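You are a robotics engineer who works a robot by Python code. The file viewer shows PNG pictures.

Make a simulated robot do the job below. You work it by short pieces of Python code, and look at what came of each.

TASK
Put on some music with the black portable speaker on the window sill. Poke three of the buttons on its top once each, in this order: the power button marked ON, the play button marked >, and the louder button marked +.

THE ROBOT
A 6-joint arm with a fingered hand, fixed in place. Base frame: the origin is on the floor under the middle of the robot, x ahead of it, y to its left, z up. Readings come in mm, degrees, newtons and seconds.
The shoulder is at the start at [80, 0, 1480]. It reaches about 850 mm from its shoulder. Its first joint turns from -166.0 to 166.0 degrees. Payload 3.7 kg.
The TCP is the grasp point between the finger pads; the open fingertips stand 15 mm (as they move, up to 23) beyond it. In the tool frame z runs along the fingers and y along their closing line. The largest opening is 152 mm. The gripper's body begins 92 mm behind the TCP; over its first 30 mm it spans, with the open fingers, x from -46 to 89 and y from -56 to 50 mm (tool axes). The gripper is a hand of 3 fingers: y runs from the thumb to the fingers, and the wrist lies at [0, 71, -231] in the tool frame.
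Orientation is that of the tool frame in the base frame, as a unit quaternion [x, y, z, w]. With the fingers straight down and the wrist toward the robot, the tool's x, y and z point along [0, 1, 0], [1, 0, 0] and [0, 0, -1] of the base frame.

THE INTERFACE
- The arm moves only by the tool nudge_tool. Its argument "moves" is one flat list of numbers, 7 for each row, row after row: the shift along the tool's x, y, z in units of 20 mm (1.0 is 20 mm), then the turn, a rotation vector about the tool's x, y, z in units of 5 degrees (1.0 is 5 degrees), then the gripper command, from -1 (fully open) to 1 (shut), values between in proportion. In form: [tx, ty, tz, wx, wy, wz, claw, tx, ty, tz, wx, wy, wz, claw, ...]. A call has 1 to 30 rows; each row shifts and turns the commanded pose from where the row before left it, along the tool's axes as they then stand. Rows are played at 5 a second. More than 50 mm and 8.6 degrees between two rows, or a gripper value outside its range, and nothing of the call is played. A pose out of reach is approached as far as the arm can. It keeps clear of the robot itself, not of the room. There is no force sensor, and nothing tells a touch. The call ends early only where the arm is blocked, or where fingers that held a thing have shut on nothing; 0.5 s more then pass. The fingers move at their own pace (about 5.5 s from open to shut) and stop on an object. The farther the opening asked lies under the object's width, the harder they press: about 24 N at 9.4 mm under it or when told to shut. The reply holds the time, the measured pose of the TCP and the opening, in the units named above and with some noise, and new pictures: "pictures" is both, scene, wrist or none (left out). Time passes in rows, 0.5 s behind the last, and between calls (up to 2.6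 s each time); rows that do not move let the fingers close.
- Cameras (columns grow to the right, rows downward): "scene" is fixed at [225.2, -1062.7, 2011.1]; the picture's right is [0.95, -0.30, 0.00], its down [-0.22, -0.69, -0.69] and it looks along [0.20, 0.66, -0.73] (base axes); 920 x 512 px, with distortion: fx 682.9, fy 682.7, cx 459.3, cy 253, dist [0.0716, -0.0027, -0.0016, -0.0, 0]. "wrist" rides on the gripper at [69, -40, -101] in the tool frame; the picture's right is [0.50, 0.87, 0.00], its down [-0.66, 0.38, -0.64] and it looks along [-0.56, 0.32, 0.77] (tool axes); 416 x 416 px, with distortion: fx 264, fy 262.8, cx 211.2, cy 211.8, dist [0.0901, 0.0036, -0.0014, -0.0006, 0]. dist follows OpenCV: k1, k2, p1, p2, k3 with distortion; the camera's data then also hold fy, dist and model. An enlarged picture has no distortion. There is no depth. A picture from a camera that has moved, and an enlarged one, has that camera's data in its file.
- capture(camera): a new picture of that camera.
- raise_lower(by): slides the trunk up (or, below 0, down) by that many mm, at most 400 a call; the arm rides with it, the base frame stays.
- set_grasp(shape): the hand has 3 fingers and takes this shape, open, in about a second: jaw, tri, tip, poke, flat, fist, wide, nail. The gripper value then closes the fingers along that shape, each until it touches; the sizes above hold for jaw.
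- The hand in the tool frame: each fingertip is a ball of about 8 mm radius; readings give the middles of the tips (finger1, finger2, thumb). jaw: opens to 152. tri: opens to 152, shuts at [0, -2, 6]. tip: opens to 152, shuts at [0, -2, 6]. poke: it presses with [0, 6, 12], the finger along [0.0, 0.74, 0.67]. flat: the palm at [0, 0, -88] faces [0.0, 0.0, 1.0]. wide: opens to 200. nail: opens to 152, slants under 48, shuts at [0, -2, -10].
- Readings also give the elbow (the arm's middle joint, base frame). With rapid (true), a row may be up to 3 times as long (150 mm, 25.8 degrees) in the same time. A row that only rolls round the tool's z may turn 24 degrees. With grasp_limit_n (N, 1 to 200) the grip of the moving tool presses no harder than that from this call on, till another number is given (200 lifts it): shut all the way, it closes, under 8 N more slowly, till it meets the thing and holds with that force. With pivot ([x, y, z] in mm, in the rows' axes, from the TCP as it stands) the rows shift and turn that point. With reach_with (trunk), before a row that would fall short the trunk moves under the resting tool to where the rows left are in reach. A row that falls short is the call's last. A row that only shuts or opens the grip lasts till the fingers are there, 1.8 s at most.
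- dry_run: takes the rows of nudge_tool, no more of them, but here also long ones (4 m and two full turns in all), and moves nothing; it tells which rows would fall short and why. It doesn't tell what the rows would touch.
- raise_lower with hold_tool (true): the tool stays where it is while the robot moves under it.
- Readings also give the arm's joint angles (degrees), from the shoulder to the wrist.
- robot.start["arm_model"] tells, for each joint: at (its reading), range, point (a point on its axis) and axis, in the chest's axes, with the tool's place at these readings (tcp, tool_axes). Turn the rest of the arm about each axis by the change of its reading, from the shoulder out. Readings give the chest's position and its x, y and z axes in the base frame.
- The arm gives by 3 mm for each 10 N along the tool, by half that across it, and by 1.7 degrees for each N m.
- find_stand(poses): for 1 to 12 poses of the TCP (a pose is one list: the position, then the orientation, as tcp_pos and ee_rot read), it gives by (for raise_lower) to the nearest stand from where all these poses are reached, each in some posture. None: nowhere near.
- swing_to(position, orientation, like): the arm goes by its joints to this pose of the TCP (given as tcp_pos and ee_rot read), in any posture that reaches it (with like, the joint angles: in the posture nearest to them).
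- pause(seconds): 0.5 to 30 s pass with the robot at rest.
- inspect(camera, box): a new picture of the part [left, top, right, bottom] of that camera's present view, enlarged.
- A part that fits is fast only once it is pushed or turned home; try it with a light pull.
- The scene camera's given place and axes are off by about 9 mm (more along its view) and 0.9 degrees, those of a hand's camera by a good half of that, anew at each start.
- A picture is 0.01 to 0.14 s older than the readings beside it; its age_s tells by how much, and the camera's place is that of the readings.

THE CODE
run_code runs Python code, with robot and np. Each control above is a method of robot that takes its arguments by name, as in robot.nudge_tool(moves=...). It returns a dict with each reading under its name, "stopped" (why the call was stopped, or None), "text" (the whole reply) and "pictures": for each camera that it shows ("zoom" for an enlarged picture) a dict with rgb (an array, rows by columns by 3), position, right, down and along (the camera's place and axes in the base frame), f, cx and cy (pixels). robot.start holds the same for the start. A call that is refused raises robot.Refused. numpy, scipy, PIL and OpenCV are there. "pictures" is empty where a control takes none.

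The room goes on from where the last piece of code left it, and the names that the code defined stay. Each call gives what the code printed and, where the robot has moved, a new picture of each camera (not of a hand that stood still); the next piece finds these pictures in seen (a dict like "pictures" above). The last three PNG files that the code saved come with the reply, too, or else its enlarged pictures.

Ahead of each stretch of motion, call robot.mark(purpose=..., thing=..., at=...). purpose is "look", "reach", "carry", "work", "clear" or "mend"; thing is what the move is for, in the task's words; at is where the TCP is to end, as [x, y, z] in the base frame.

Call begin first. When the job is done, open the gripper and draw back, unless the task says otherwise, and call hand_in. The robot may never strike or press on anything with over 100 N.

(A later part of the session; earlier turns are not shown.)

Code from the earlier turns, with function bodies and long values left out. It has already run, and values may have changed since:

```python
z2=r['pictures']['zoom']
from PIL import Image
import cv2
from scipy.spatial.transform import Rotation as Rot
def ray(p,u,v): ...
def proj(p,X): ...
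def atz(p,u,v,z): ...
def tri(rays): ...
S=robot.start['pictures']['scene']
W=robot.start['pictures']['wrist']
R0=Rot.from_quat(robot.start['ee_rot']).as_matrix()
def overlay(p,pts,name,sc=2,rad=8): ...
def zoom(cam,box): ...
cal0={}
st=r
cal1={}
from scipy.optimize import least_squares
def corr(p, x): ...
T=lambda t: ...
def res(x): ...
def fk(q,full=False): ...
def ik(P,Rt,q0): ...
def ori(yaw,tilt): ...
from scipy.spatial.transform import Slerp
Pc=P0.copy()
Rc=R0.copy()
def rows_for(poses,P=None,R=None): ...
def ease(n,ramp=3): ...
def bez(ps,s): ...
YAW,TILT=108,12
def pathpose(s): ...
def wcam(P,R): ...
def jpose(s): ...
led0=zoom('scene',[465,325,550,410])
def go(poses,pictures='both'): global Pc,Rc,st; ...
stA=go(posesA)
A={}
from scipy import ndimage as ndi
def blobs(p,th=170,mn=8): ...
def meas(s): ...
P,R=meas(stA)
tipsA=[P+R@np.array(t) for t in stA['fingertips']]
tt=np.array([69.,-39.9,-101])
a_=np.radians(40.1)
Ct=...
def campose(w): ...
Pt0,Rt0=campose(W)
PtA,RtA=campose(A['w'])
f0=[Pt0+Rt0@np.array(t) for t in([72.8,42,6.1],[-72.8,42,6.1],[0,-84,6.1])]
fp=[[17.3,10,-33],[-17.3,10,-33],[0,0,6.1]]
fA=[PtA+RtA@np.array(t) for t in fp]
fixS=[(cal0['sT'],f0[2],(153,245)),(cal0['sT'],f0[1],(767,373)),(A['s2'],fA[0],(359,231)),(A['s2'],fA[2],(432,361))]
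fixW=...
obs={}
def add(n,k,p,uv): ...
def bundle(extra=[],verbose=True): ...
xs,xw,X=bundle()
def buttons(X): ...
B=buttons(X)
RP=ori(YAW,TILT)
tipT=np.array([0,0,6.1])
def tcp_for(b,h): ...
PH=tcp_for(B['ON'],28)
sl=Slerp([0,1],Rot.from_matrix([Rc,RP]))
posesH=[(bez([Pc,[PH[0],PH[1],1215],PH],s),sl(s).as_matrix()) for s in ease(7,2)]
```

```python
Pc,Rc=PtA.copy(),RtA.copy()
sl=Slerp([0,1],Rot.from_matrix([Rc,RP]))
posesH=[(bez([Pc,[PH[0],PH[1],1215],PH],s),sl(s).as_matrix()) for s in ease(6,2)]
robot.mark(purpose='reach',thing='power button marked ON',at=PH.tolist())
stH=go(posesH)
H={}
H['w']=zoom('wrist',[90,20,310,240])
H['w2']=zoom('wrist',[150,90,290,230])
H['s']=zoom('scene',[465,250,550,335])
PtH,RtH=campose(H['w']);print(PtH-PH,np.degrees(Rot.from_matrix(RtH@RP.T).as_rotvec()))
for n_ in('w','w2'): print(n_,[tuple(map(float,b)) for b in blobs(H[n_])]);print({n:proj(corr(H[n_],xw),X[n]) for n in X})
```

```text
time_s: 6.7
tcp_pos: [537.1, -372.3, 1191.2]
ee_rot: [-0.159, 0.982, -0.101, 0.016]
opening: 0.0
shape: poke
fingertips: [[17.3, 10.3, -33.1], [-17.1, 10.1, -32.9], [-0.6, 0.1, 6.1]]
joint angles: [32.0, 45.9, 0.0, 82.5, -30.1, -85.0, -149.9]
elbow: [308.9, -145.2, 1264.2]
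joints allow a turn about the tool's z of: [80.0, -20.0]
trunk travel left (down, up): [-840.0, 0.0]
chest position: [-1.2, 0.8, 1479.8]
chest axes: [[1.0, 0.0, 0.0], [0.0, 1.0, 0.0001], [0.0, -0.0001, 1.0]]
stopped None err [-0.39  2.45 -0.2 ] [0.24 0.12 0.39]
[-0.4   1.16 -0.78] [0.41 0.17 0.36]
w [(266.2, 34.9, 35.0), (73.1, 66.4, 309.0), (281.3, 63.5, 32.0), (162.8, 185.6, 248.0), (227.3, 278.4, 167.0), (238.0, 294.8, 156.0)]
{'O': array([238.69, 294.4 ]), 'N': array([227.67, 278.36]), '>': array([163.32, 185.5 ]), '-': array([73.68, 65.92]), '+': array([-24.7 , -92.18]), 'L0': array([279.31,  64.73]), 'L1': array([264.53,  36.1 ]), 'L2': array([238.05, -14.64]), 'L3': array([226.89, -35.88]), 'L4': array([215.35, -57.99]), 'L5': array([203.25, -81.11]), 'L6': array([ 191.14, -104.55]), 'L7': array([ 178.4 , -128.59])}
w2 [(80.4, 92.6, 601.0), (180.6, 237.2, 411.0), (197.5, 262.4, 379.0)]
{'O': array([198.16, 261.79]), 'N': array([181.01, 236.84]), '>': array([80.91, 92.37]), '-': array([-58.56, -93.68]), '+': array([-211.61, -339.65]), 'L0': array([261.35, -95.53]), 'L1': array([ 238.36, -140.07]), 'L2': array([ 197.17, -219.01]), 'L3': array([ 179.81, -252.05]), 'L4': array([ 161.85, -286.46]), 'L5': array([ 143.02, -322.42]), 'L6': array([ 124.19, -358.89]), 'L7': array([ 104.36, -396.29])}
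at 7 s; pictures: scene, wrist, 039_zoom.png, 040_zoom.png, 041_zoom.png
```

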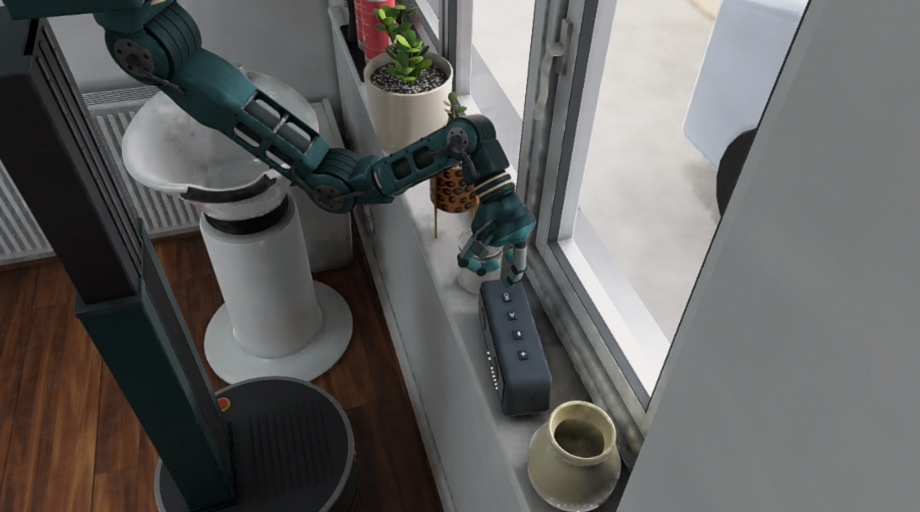

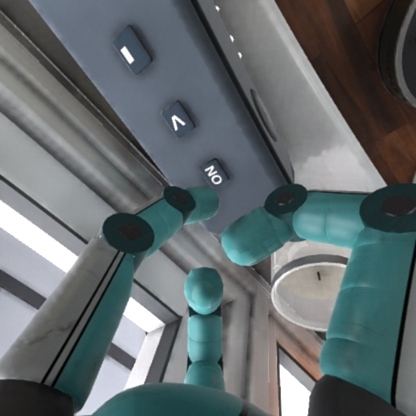

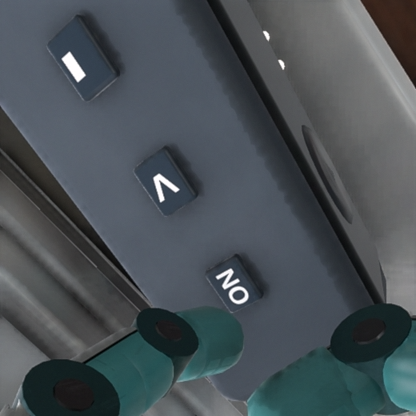

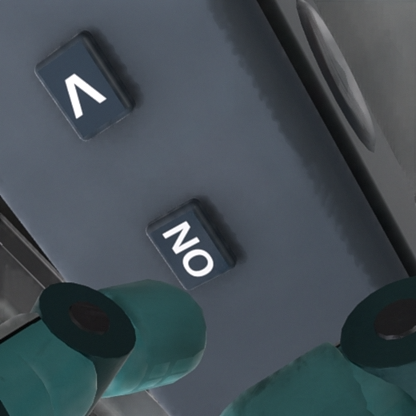

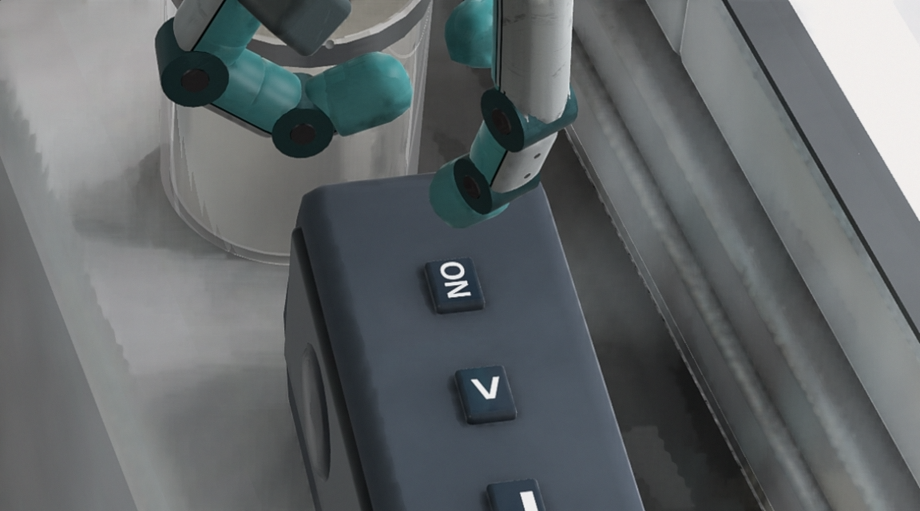

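```python
for n,uv in zip(['L1','-','L0','>','N','O'],[(266.2,34.9),(73.1,66.4),(281.3,63.5),(162.8,185.6),(227.3,278.4),(238,294.8)]):
    if n[0]!='L': add(n,'w',H['w'],uv)
fH=[PtH+RtH@np.array(t) for t in fp]
fixS+=[(H['s'],fH[0],(375,89)),(H['s'],fH[1],(479,33)),(H['s'],fH[2],(464,192))]
for n,us,uw in(('td',(470,186),(170.5,330.5)),('tm',(500,121),(72,394)),('fd',(303,134),(370,331))):
    add(n,'s',H['s'],us);add(n,'w',H['w'],uw)
xs,xw,X=bundle()
B=buttons(X);print(B)
for n in('td','tm','fd'):print(n,RtH.T@(X[n]-PtH))
tv,e=tri([ray(corr(H['s'],xs),464,192),ray(corr(H['w2'],xw),156,333)]);print('tip',tv,e,RtH.T@(tv-PtH),fH[2])
pts=[fH[2],B['ON']+[0,0,8.5]]
overlay(corr(H['w2'],xw),pts+[B['ON'],B['>']],'a.png');overlay(corr(H['s'],xs),fH+[B['ON'],B['>']],'b.png')
```

```text
cost 13.145798288559488 [ 1.12  0.75 -0.76 -0.65  0.29 -0.39  0.8  -0.23  0.    4.32 -1.88 -9.24]
[0.21 0.19 0.17 3.76 3.87 2.73 0.21 0.18 0.13 0.69 0.69 0.84]
[ 0.22  0.27 -0.93  0.33  0.31 -0.37 -0.18 -0.94  0.51 -0.63  0.    0.04
 -0.78 -0.29  1.2  -1.58 -1.3  -1.13 -0.57 -0.18  1.06  0.48 -0.24  0.8
 -0.26  0.43 -0.1   0.04 -0.14  0.48  0.21 -0.27  0.03 -0.09  0.01 -0.09
  0.11 -0.07  0.1  -0.1   0.06  0.15  0.04  0.25  0.18 -0.15 -0.01  0.1
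  0.06  0.05 -0.01 -0.07 -0.05 -0.04 -0.07 -0.   -0.06  0.05 -0.07  0.02
 -0.03  0.06  0.06 -0.09 -0.02 -0.09  0.04 -0.13 -0.06 -0.09  0.21  0.1
  0.06 -0.01 -0.08 -0.24  0.13 -0.02  0.08 -0.11  0.13 -0.17 -0.02 -0.18
 -0.16  0.2  -0.12  0.25 -0.19  0.48 -0.1   0.56  0.09 -0.02  0.08 -0.04
 -0.06 -0.02 -0.    0.04 -0.02 -0.   -0.04 -0.06  0.2   0.02 -0.07  1.6
  1.07 -1.09 -0.11  0.05 -0.04  1.6  -0.47  0.    1.08 -0.47 -1.54]
O [ 538.46 -372.44 1148.93] [0.57 0.5  0.87]
N [ 537.54 -379.22 1148.94] [0.58 0.53 0.87]
> [ 533.22 -414.83 1148.94] [0.59 0.5  0.86]
- [ 530.13 -454.48 1148.95] [0.61 0.47 0.85]
+ [ 522.66 -493.42 1148.94] [0.67 0.53 0.85]
L0 [ 495.09 -418.16 1063.73] [0.66 0.48 1.01]
L1 [ 493.44 -429.88 1063.72] [0.67 0.48 1.05]
L2 [ 490.76 -449.51 1063.72] [0.69 0.49 1.04]
L3 [ 489.72 -457.33 1063.71] [0.69 0.49 1.04]
L4 [ 488.65 -465.2  1063.71] [0.7  0.49 1.03]
L5 [ 487.58 -473.16 1063.78] [0.7  0.45 1.  ]
L6 [ 486.48 -480.96 1063.73] [0.72 0.5  1.03]
L7 [ 485.47 -488.78 1063.7 ] [0.72 0.51 1.02]
td [ 533.26 -389.86 1203.67] [0.76 0.78 1.26]
tm [ 535.32 -399.61 1238.17] [0.8  0.76 1.08]
fd [ 492.93 -369.25 1214.97] [0.82 1.61 2.25]
{'ON': array([ 538.  , -375.83, 1148.93]), '>': array([ 532.89, -415.03, 1148.93]), '+': array([ 522.66, -493.42, 1148.94])}
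td [  8.77 -16.56  -9.93]
tm [  9.91 -33.17 -41.75]
fd [ 40.56  12.78 -27.45]
tip [ 537.97 -375.88 1184.81] [0.2668058724451986, 0.2668058724452842] [-0.11 -1.24  6.18] [ 537.48 -374.75 1184.64]
at 7 s; pictures: a.png, b.png
```

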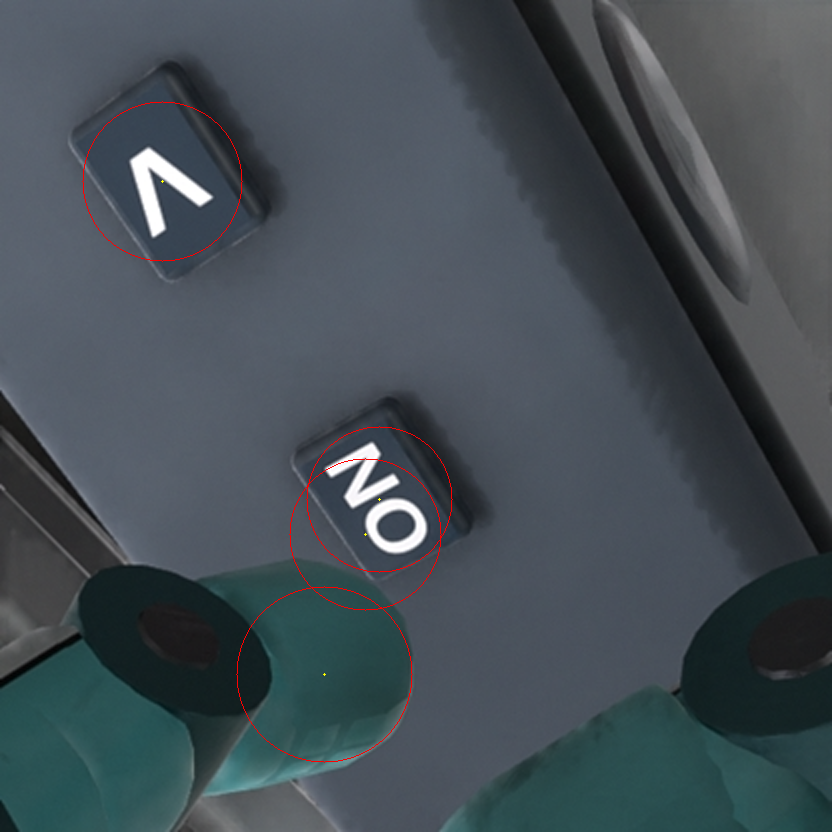

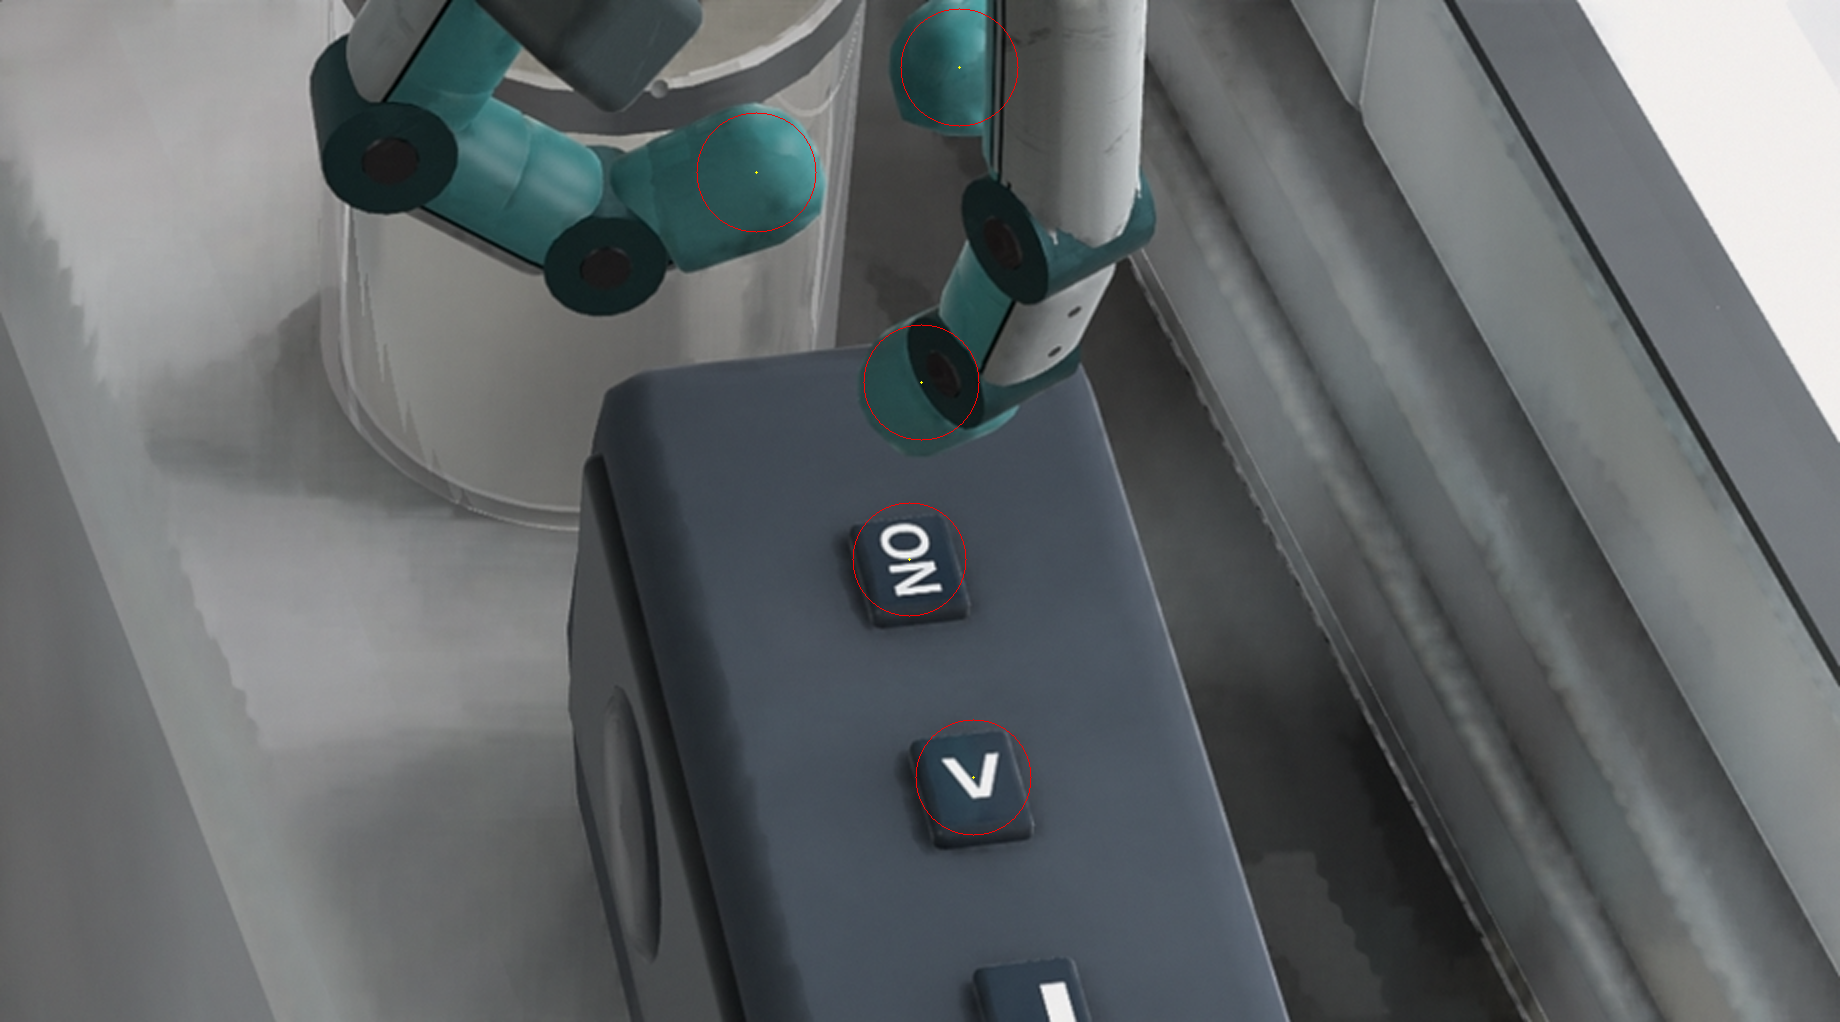

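```python
def press(name,hs):
    robot.mark(purpose='work',thing={'ON':'power button marked ON','>':'play button marked >','+':'louder button marked +'}[name],at=tcp_for(B[name],hs[-1]).tolist())
    s=go([(tcp_for(B[name],h),RP) for h in hs])
    return s
def look(name):
    u,v=proj(corr(S,xs),B[name])
    D={'w':zoom('wrist',[150,140,270,260]),'s':zoom('scene',[u-42,v-50,u+42,v+35]),'l':zoom('scene',[465,325,550,410])}
    Pt,Rt=campose(D['w']);print('pose err',Pt-Pc,np.degrees(Rot.from_matrix(Rt@RP.T).as_rotvec()),'tip-button',Pt+Rt@np.array(st['fingertips'][2])-B[name])
    return D
s1=press('ON',[23,15,8,3,0,-2,-3.7,-5]);D1=look('ON')
```

```text
time_s: 8.6
tcp_pos: [536.5, -373.0, 1162.4]
ee_rot: [-0.158, 0.982, -0.101, 0.018]
opening: 0.0
shape: poke
fingertips: [[17.3, 10.3, -33.1], [-17.1, 10.1, -32.9], [-0.6, 0.1, 6.1]]
joint angles: [32.1, 43.2, 0.0, 81.0, -30.4, -81.2, -147.6]
elbow: [299.3, -136.4, 1254.5]
joints allow a turn about the tool's z of: [90.0, -20.0]
trunk travel left (down, up): [-840.0, 0.0]
chest position: [-1.4, -0.5, 1478.3]
chest axes: [[1.0, 0.0, 0.0005], [0.0, 1.0, -0.0002], [-0.0005, 0.0002, 1.0]]
stopped None err [-1.11  1.63  4.  ] [ 0.27 -0.12  0.3 ]
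pose err [-1.86  1.15  3.87] [ 0.19 -0.12  0.19] tip-button [-1.3   1.45  7.35]
at 9 s; pictures: scene, wrist, 044_zoom.png, 045_zoom.png, 046_zoom.png
```

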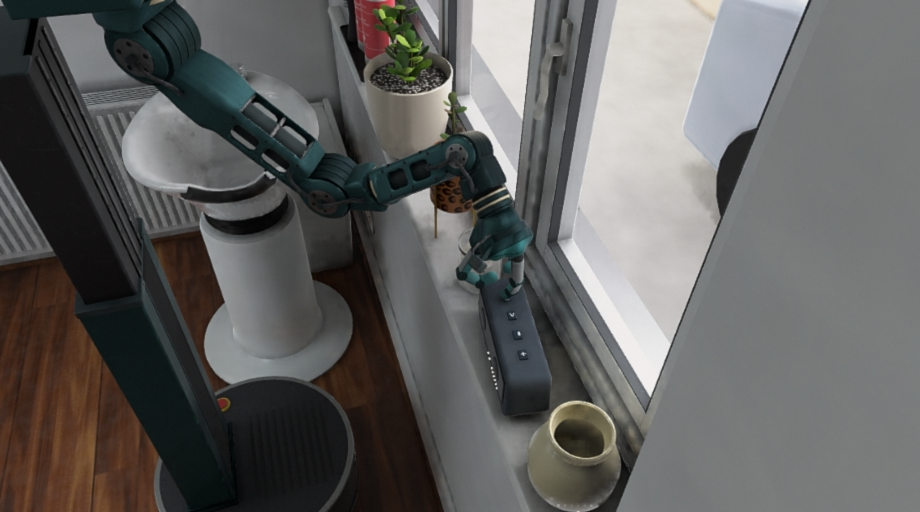

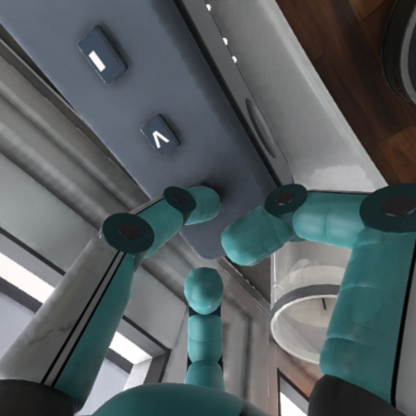

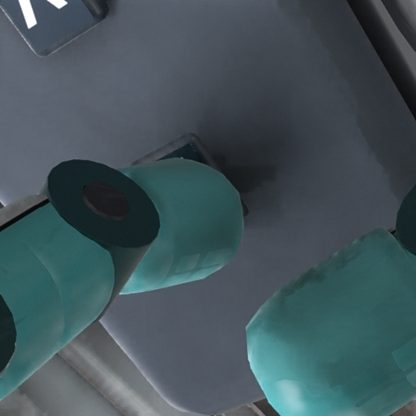

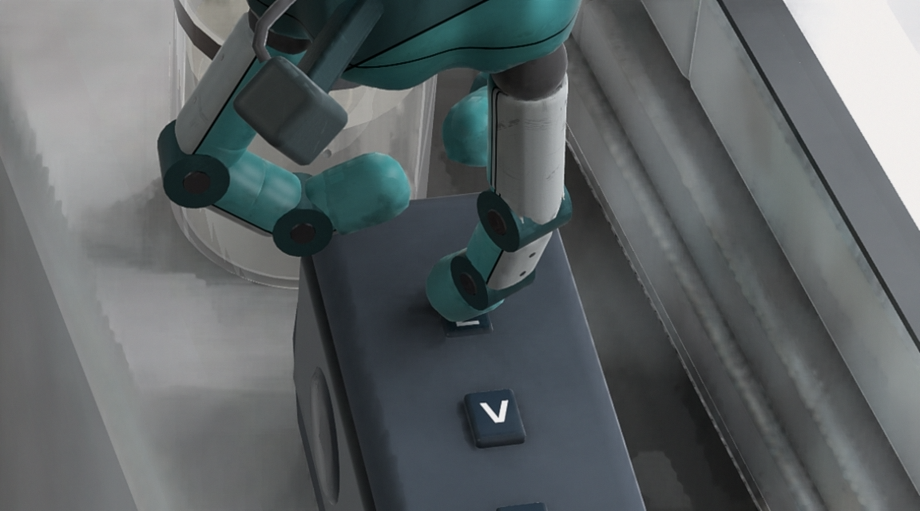

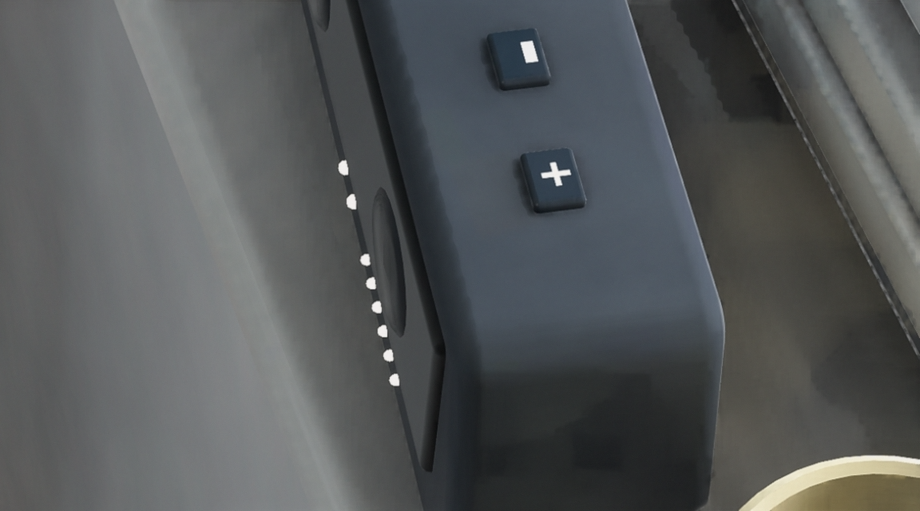

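```python
def rect(p,c,half=14,sc=15,z=0):
    # top view of the plane z=c[2]+z about c
    g=np.arange(-half*sc,half*sc)/sc;gx,gy=np.meshgrid(g,-g)
    Pw=np.stack([gx+c[0],gy+c[1],np.full_like(gx,c[2]+z)],-1)-p['position']
    d=Pw@p['along'];u=p['cx']+p['f']*(Pw@p['right'])/d;v=p['cy']+p['f']*(Pw@p['down'])/d
    im=cv2.remap(p['rgb'],u.astype('f4'),v.astype('f4'),cv2.INTER_CUBIC)
    im=(255*(im/255.)**.6).astype('u1')
    im[::5*sc,::3]=(255,0,0);im[::3,::5*sc]=(255,0,0);return im
c=B['ON']
top=np.hstack([rect(corr(z2,xs),c)]+[rect(corr(D1['s'],xs),c,z=z) for z in(0,-1.5,-3)])
bot=np.hstack([rect(corr(H['w2'],xw),c)]+[rect(corr(D1['w'],xw),c,z=z) for z in(0,-1.5,-3)])
Image.fromarray(np.vstack([top,bot])).save('a.png')
def ledcol(p): return [p['rgb'][int(round(v))-2:int(round(v))+3,int(round(u))-2:int(round(u))+3].reshape(-1,3).mean(0).round() for u,v in[obs['L%d'%i][0][2] for i in range(8)]]
print(ledcol(led0));print(ledcol(D1['l']))
```

```text
[array([241., 238., 236.]), array([241., 238., 236.]), array([241., 239., 237.]), array([241., 238., 236.]), array([241., 238., 237.]), array([240., 238., 237.]), array([241., 238., 237.]), array([240., 238., 236.])]
[array([241., 238., 237.]), array([241., 238., 237.]), array([241., 238., 237.]), array([241., 239., 237.]), array([241., 238., 237.]), array([241., 238., 236.]), array([241., 238., 237.]), array([240., 238., 236.])]
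at 9 s; pictures: a.png
```

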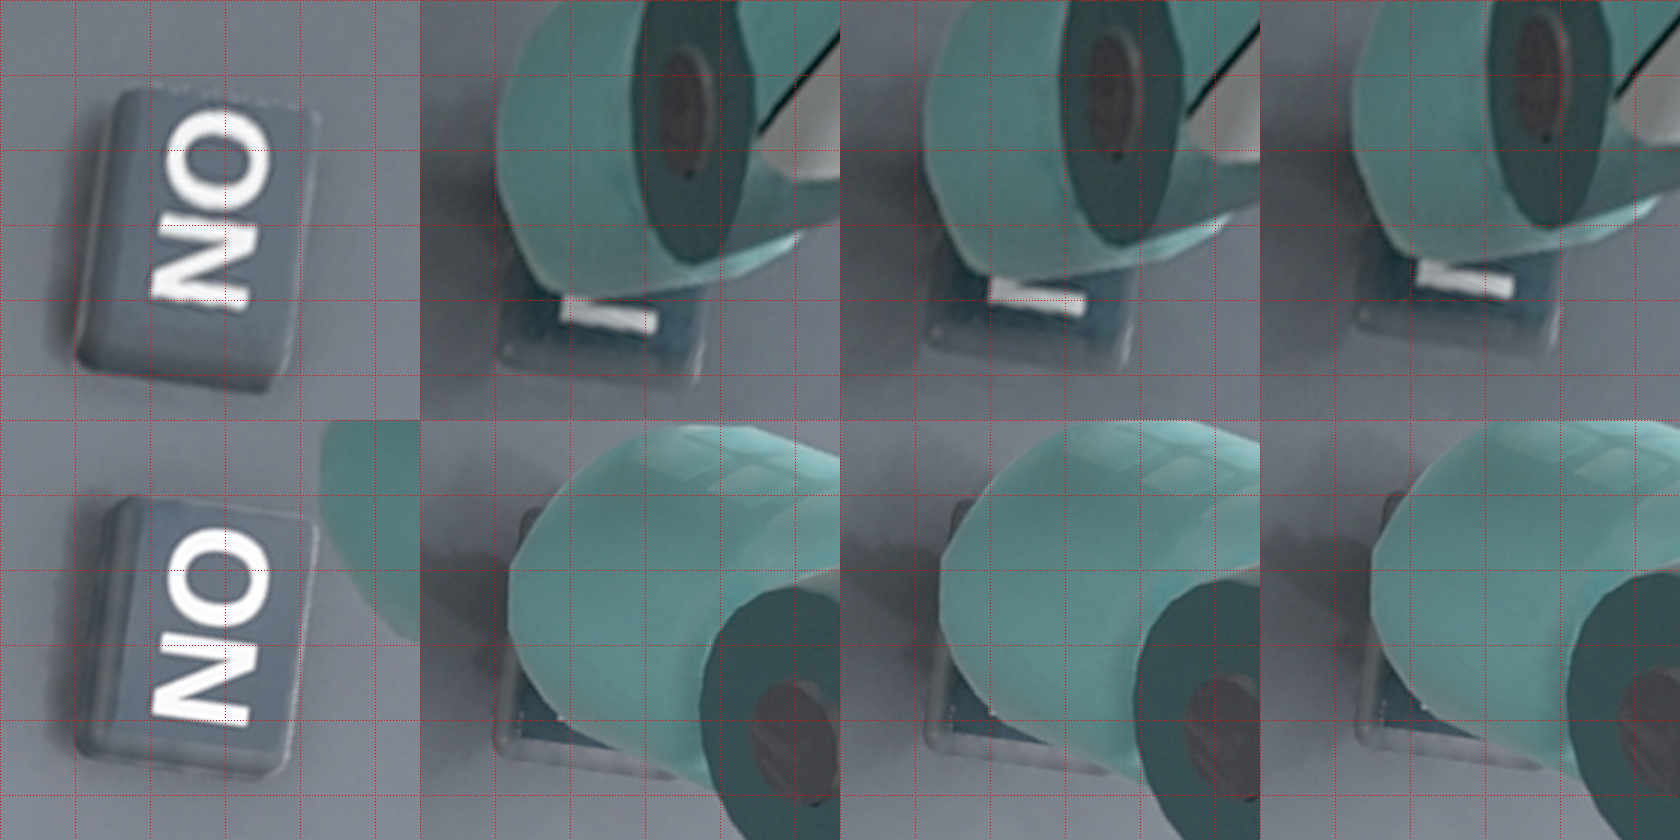

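```python
for n in('>','+'): B[n]=B[n]+np.array([.7,0,0])
def hop(name,n,h=12):
    Pe=tcp_for(B[name],h);Ps=Pc.copy()
    poses=[(bez([Ps,Ps+[0,0,30],Pe+[0,0,16],Pe],s),RP) for s in ease(n,1)]
    print(np.array([p-Ps for p,_ in poses]))
    robot.mark(purpose='reach',thing={'>':'play button marked >','+':'louder button marked +'}[name],at=Pe.tolist())
    return go(poses)
s2=hop('>',7);D2=look('>')
print(ledcol(D2['l']))
```

```text
[[ -0.14  -1.21   8.59]
 [ -0.76  -6.71  18.22]
 [ -1.69 -14.99  24.13]
 [ -2.72 -24.2   26.51]
 [ -3.66 -32.48  25.54]
 [ -4.28 -37.98  21.41]
 [ -4.41 -39.2   17.  ]]
time_s: 10.5
tcp_pos: [531.5, -411.4, 1177.1]
ee_rot: [-0.158, 0.982, -0.099, 0.017]
opening: 0.0
shape: poke
fingertips: [[17.3, 10.3, -33.1], [-17.1, 10.1, -32.9], [-0.6, 0.3, 7.4]]
joint angles: [36.0, 47.5, 0.0, 75.5, -27.7, -78.6, -150.0]
elbow: [301.8, -162.0, 1273.7]
joints allow a turn about the tool's z of: [80.0, -20.0]
trunk travel left (down, up): [-840.0, 0.0]
chest position: [0.1, -0.2, 1479.5]
chest axes: [[1.0, 0.0, 0.0], [0.0, 1.0, 0.0001], [0.0, -0.0001, 1.0]]
stopped None err [-1.7   2.42  1.7 ] [0.48 0.03 0.29]
pose err [-1.64 -0.91 -0.43] [0.29 0.04 0.34] tip-button [-1.08 -0.66 18.73]
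[array([241., 238., 236.]), array([241., 238., 237.]), array([241., 239., 237.]), array([241., 238., 237.]), array([241., 238., 236.]), array([241., 238., 236.]), array([241., 239., 237.]), array([241., 239., 237.])]
at 10 s; pictures: scene, wrist, 049_zoom.png, 050_zoom.png, 051_zoom.png
```

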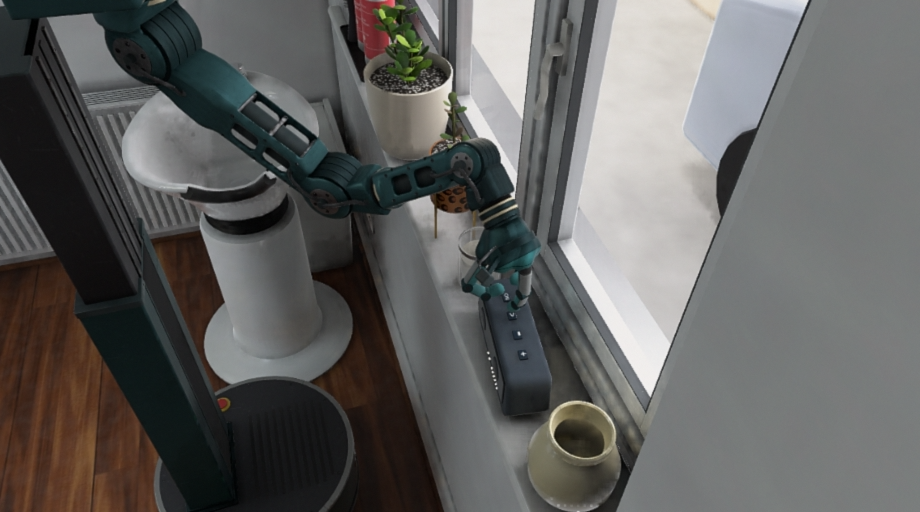

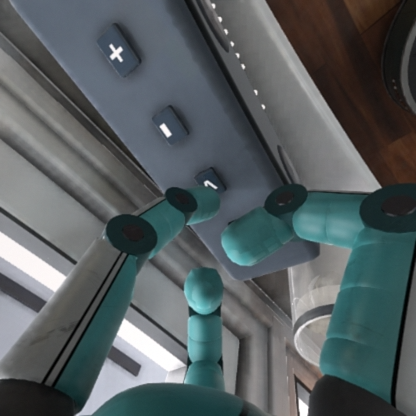

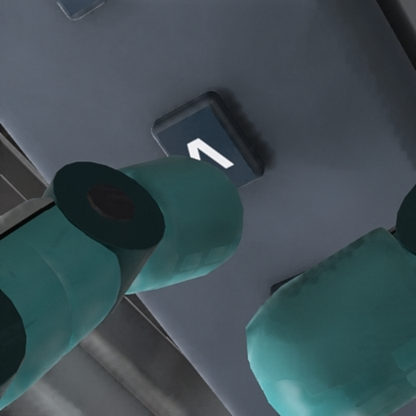

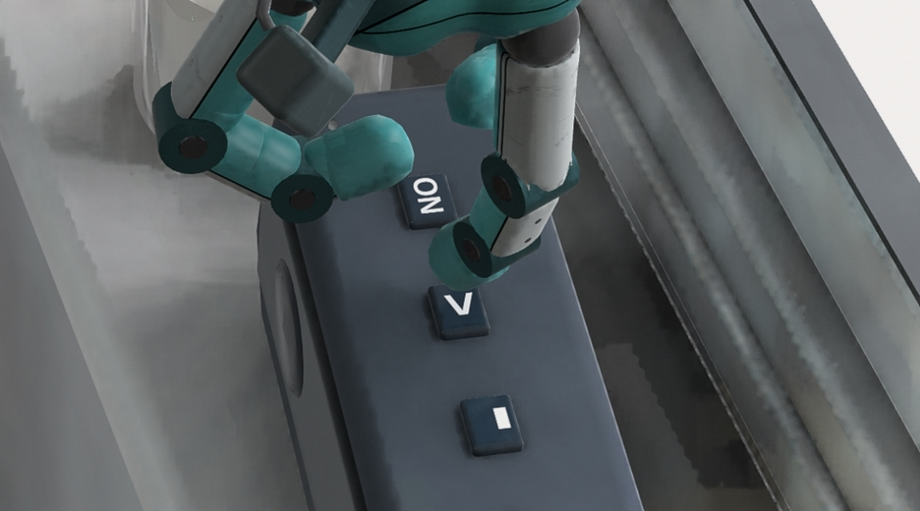

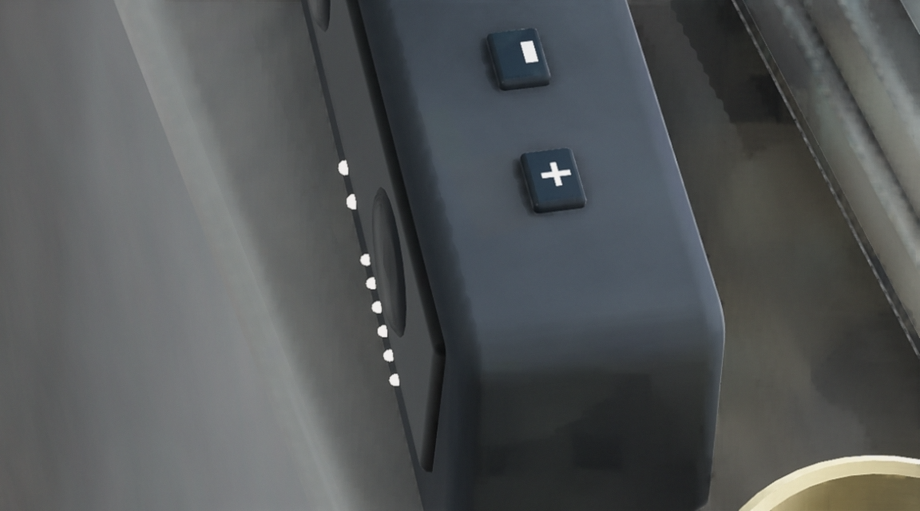

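```python
B['>']=B['>']+[.6,.5,0]
s3=press('>',[7,2.5,-1,-3.5,-5]);D3=look('>')
c=buttons(X)['>']
top=np.hstack([rect(corr(z2,xs),c)]+[rect(corr(D3['s'],xs),c,z=z) for z in(0,-2,-3)])
bot=np.hstack([rect(corr(D2['w'],xw),c)]+[rect(corr(D3['w'],xw),c,z=z) for z in(0,-2,-3)])
Image.fromarray(np.vstack([top,bot])).save('a.png');Image.fromarray(D3['s']['rgb']).save('b.png');Image.fromarray(D3['l']['rgb']).save('c.png')
print(ledcol(D3['l']))
```

```text
time_s: 12.0
tcp_pos: [532.5, -411.9, 1161.6]
ee_rot: [-0.158, 0.982, -0.102, 0.019]
opening: 0.0
shape: poke
fingertips: [[17.3, 10.3, -33.1], [-17.1, 10.1, -32.9], [-0.5, -0.2, 5.5]]
joint angles: [35.9, 46.3, 0.0, 74.3, -28.2, -76.3, -148.7]
elbow: [300.1, -160.3, 1267.0]
joints allow a turn about the tool's z of: [80.0, -20.0]
trunk travel left (down, up): [-840.0, 0.0]
chest position: [0.4, -0.9, 1479.3]
chest axes: [[1.0, 0.0, 0.0004], [0.0, 1.0, -0.0003], [-0.0004, 0.0003, 1.0]]
stopped None err [-1.3   1.42  3.2 ] [ 0.18 -0.25  0.31]
pose err [-0.81  0.39  3.65] [ 0.03 -0.21  0.23] tip-button [-0.29  0.48  7.78]
[array([241., 238., 236.]), array([241., 238., 237.]), array([241., 239., 237.]), array([241., 238., 237.]), array([241., 238., 237.]), array([241., 238., 237.]), array([241., 238., 237.]), array([241., 238., 236.])]
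at 12 s; pictures: scene, wrist, a.png, b.png, c.png
```

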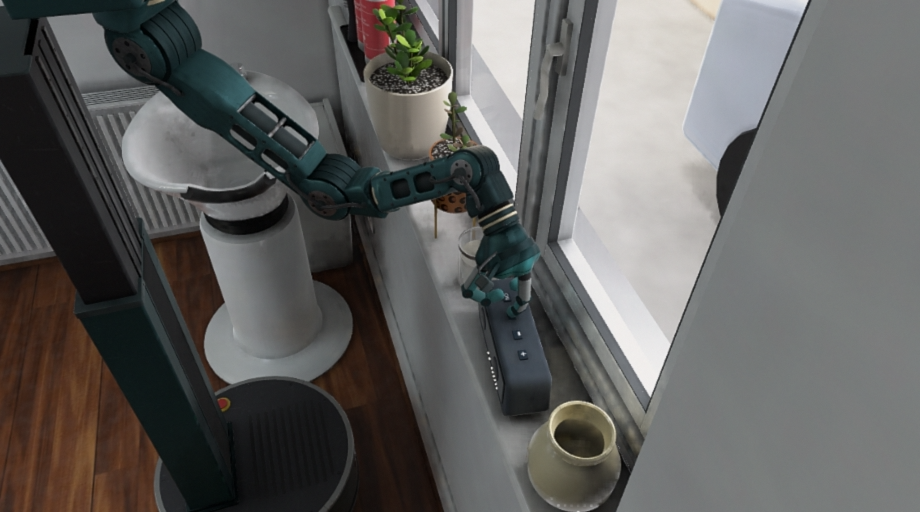

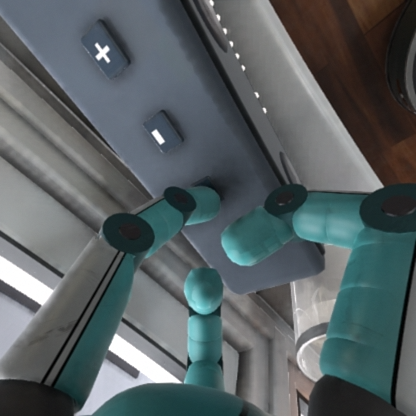

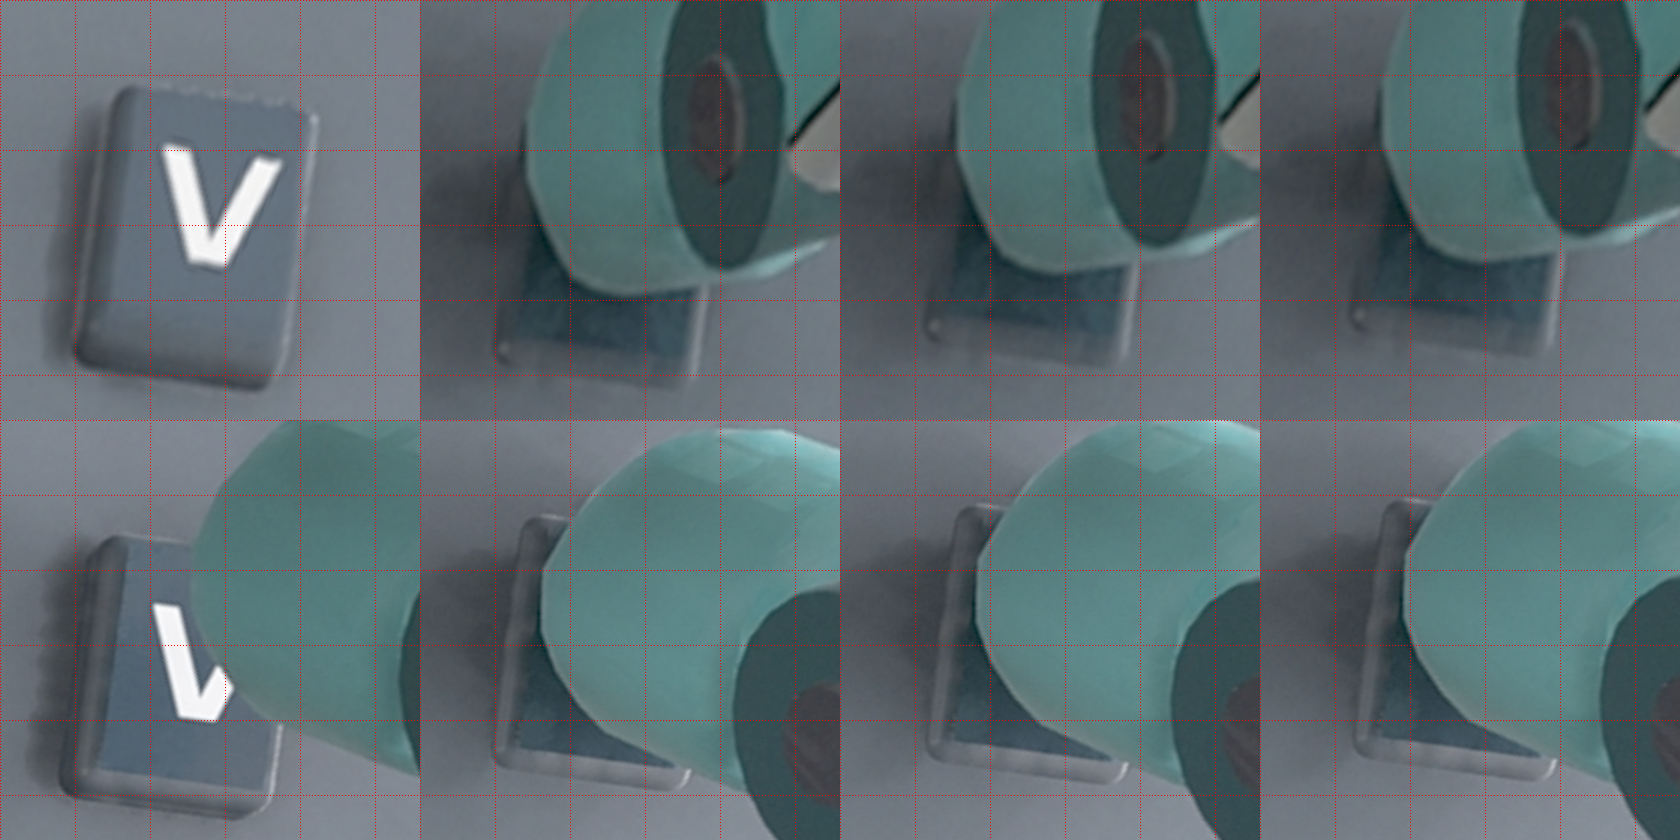

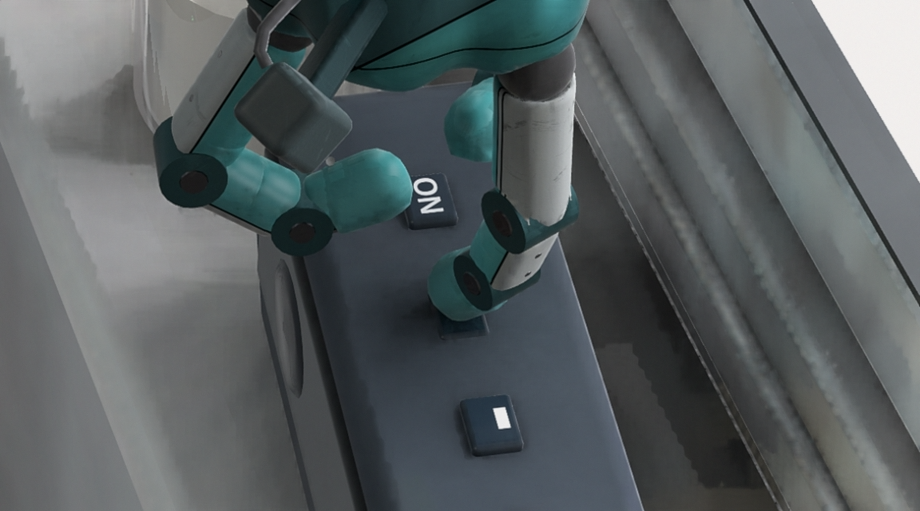

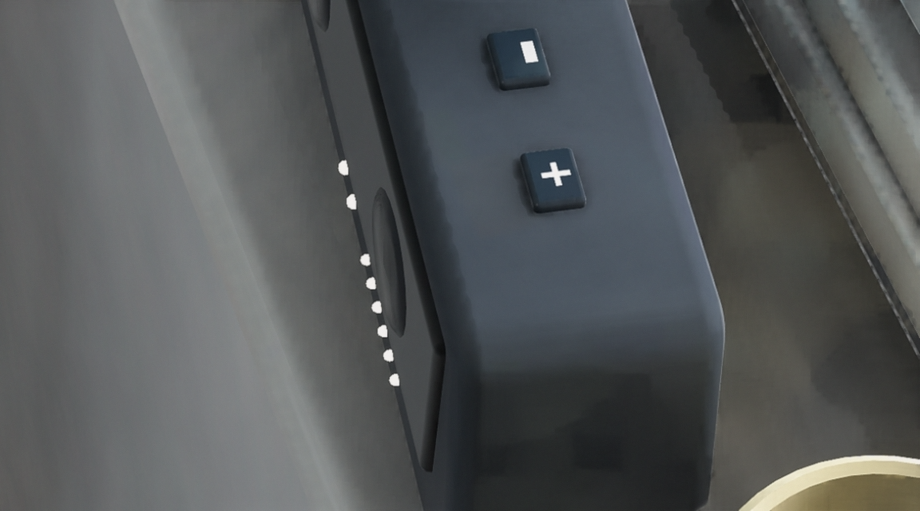

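```python
B['+']=B['+']+[.3,.3,0]
s4=hop('+',8,h=14)
Pt,Rt=campose(s4['pictures']['wrist']);d=Pt+Rt@np.array(s4['fingertips'][2])-X['+'];print('tip over +',d)
if s4['stopped'] is None and np.hypot(*d[:2])<3:
    s5=press('+',[8,3,-1,-3.5,-5]);D5=look('+')
    c=X['+']
    top=np.hstack([rect(corr(z2,xs),c)]+[rect(corr(D5['s'],xs),c,z=z) for z in(0,-2)]+[rect(corr(D5['w'],xw),c,z=-2)])
    Image.fromarray(top).save('a.png');Image.fromarray(D5['s']['rgb']).save('b.png');Image.fromarray(D5['l']['rgb']).save('c.png')
```

```text
[[ -0.25  -1.83   7.57]
 [ -1.38 -10.33  16.63]
 [ -3.16 -23.62  23.  ]
 [ -5.26 -39.3   26.75]
 [ -7.36 -54.97  27.94]
 [ -9.14 -68.26  26.61]
 [-10.28 -76.76  22.85]
 [-10.53 -78.59  19.01]]
time_s: 13.9
tcp_pos: [522.1, -490.4, 1178.2]
ee_rot: [-0.158, 0.982, -0.1, 0.017]
opening: 0.0
shape: poke
fingertips: [[17.3, 10.3, -33.1], [-17.1, 10.1, -32.9], [-0.5, -0.2, 5.5]]
joint angles: [43.1, 55.9, 0.0, 57.6, -23.9, -67.5, -151.6]
elbow: [300.8, -208.2, 1317.6]
joints allow a turn about the tool's z of: [40.0, -10.0]
trunk travel left (down, up): [-840.0, 0.0]
chest position: [0.3, 0.5, 1479.8]
chest axes: [[1.0, 0.0, -0.0001], [0.0, 1.0, 0.0001], [0.0001, -0.0001, 1.0]]
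stopped None err [-1.17  1.51  0.79] [0.37 0.01 0.29]
tip over + [ 1.24  2.16 23.15]
time_s: 15.1
tcp_pos: [522.2, -490.8, 1162.1]
ee_rot: [-0.158, 0.982, -0.102, 0.018]
opening: 0.0
shape: poke
fingertips: [[17.3, 10.3, -33.1], [-17.1, 10.1, -32.9], [-0.5, -0.2, 5.5]]
joint angles: [43.1, 55.1, 0.0, 55.7, -24.5, -64.7, -150.3]
elbow: [299.0, -204.4, 1314.1]
joints allow a turn about the tool's z of: [40.0, -10.0]
trunk travel left (down, up): [-840.0, 0.0]
chest position: [-1.0, -0.6, 1480.6]
chest axes: [[1.0, 0.0, 0.0005], [0.0, 1.0, -0.0003], [-0.0005, 0.0003, 1.0]]
stopped None err [-1.07  1.11  3.69] [ 0.16 -0.14  0.3 ]
pose err [-0.29  0.09  3.97] [ 0.07 -0.11  0.26] tip-button [0.22 0.19 8.1 ]
at 15 s; pictures: scene, wrist, a.png, b.png, c.png
```

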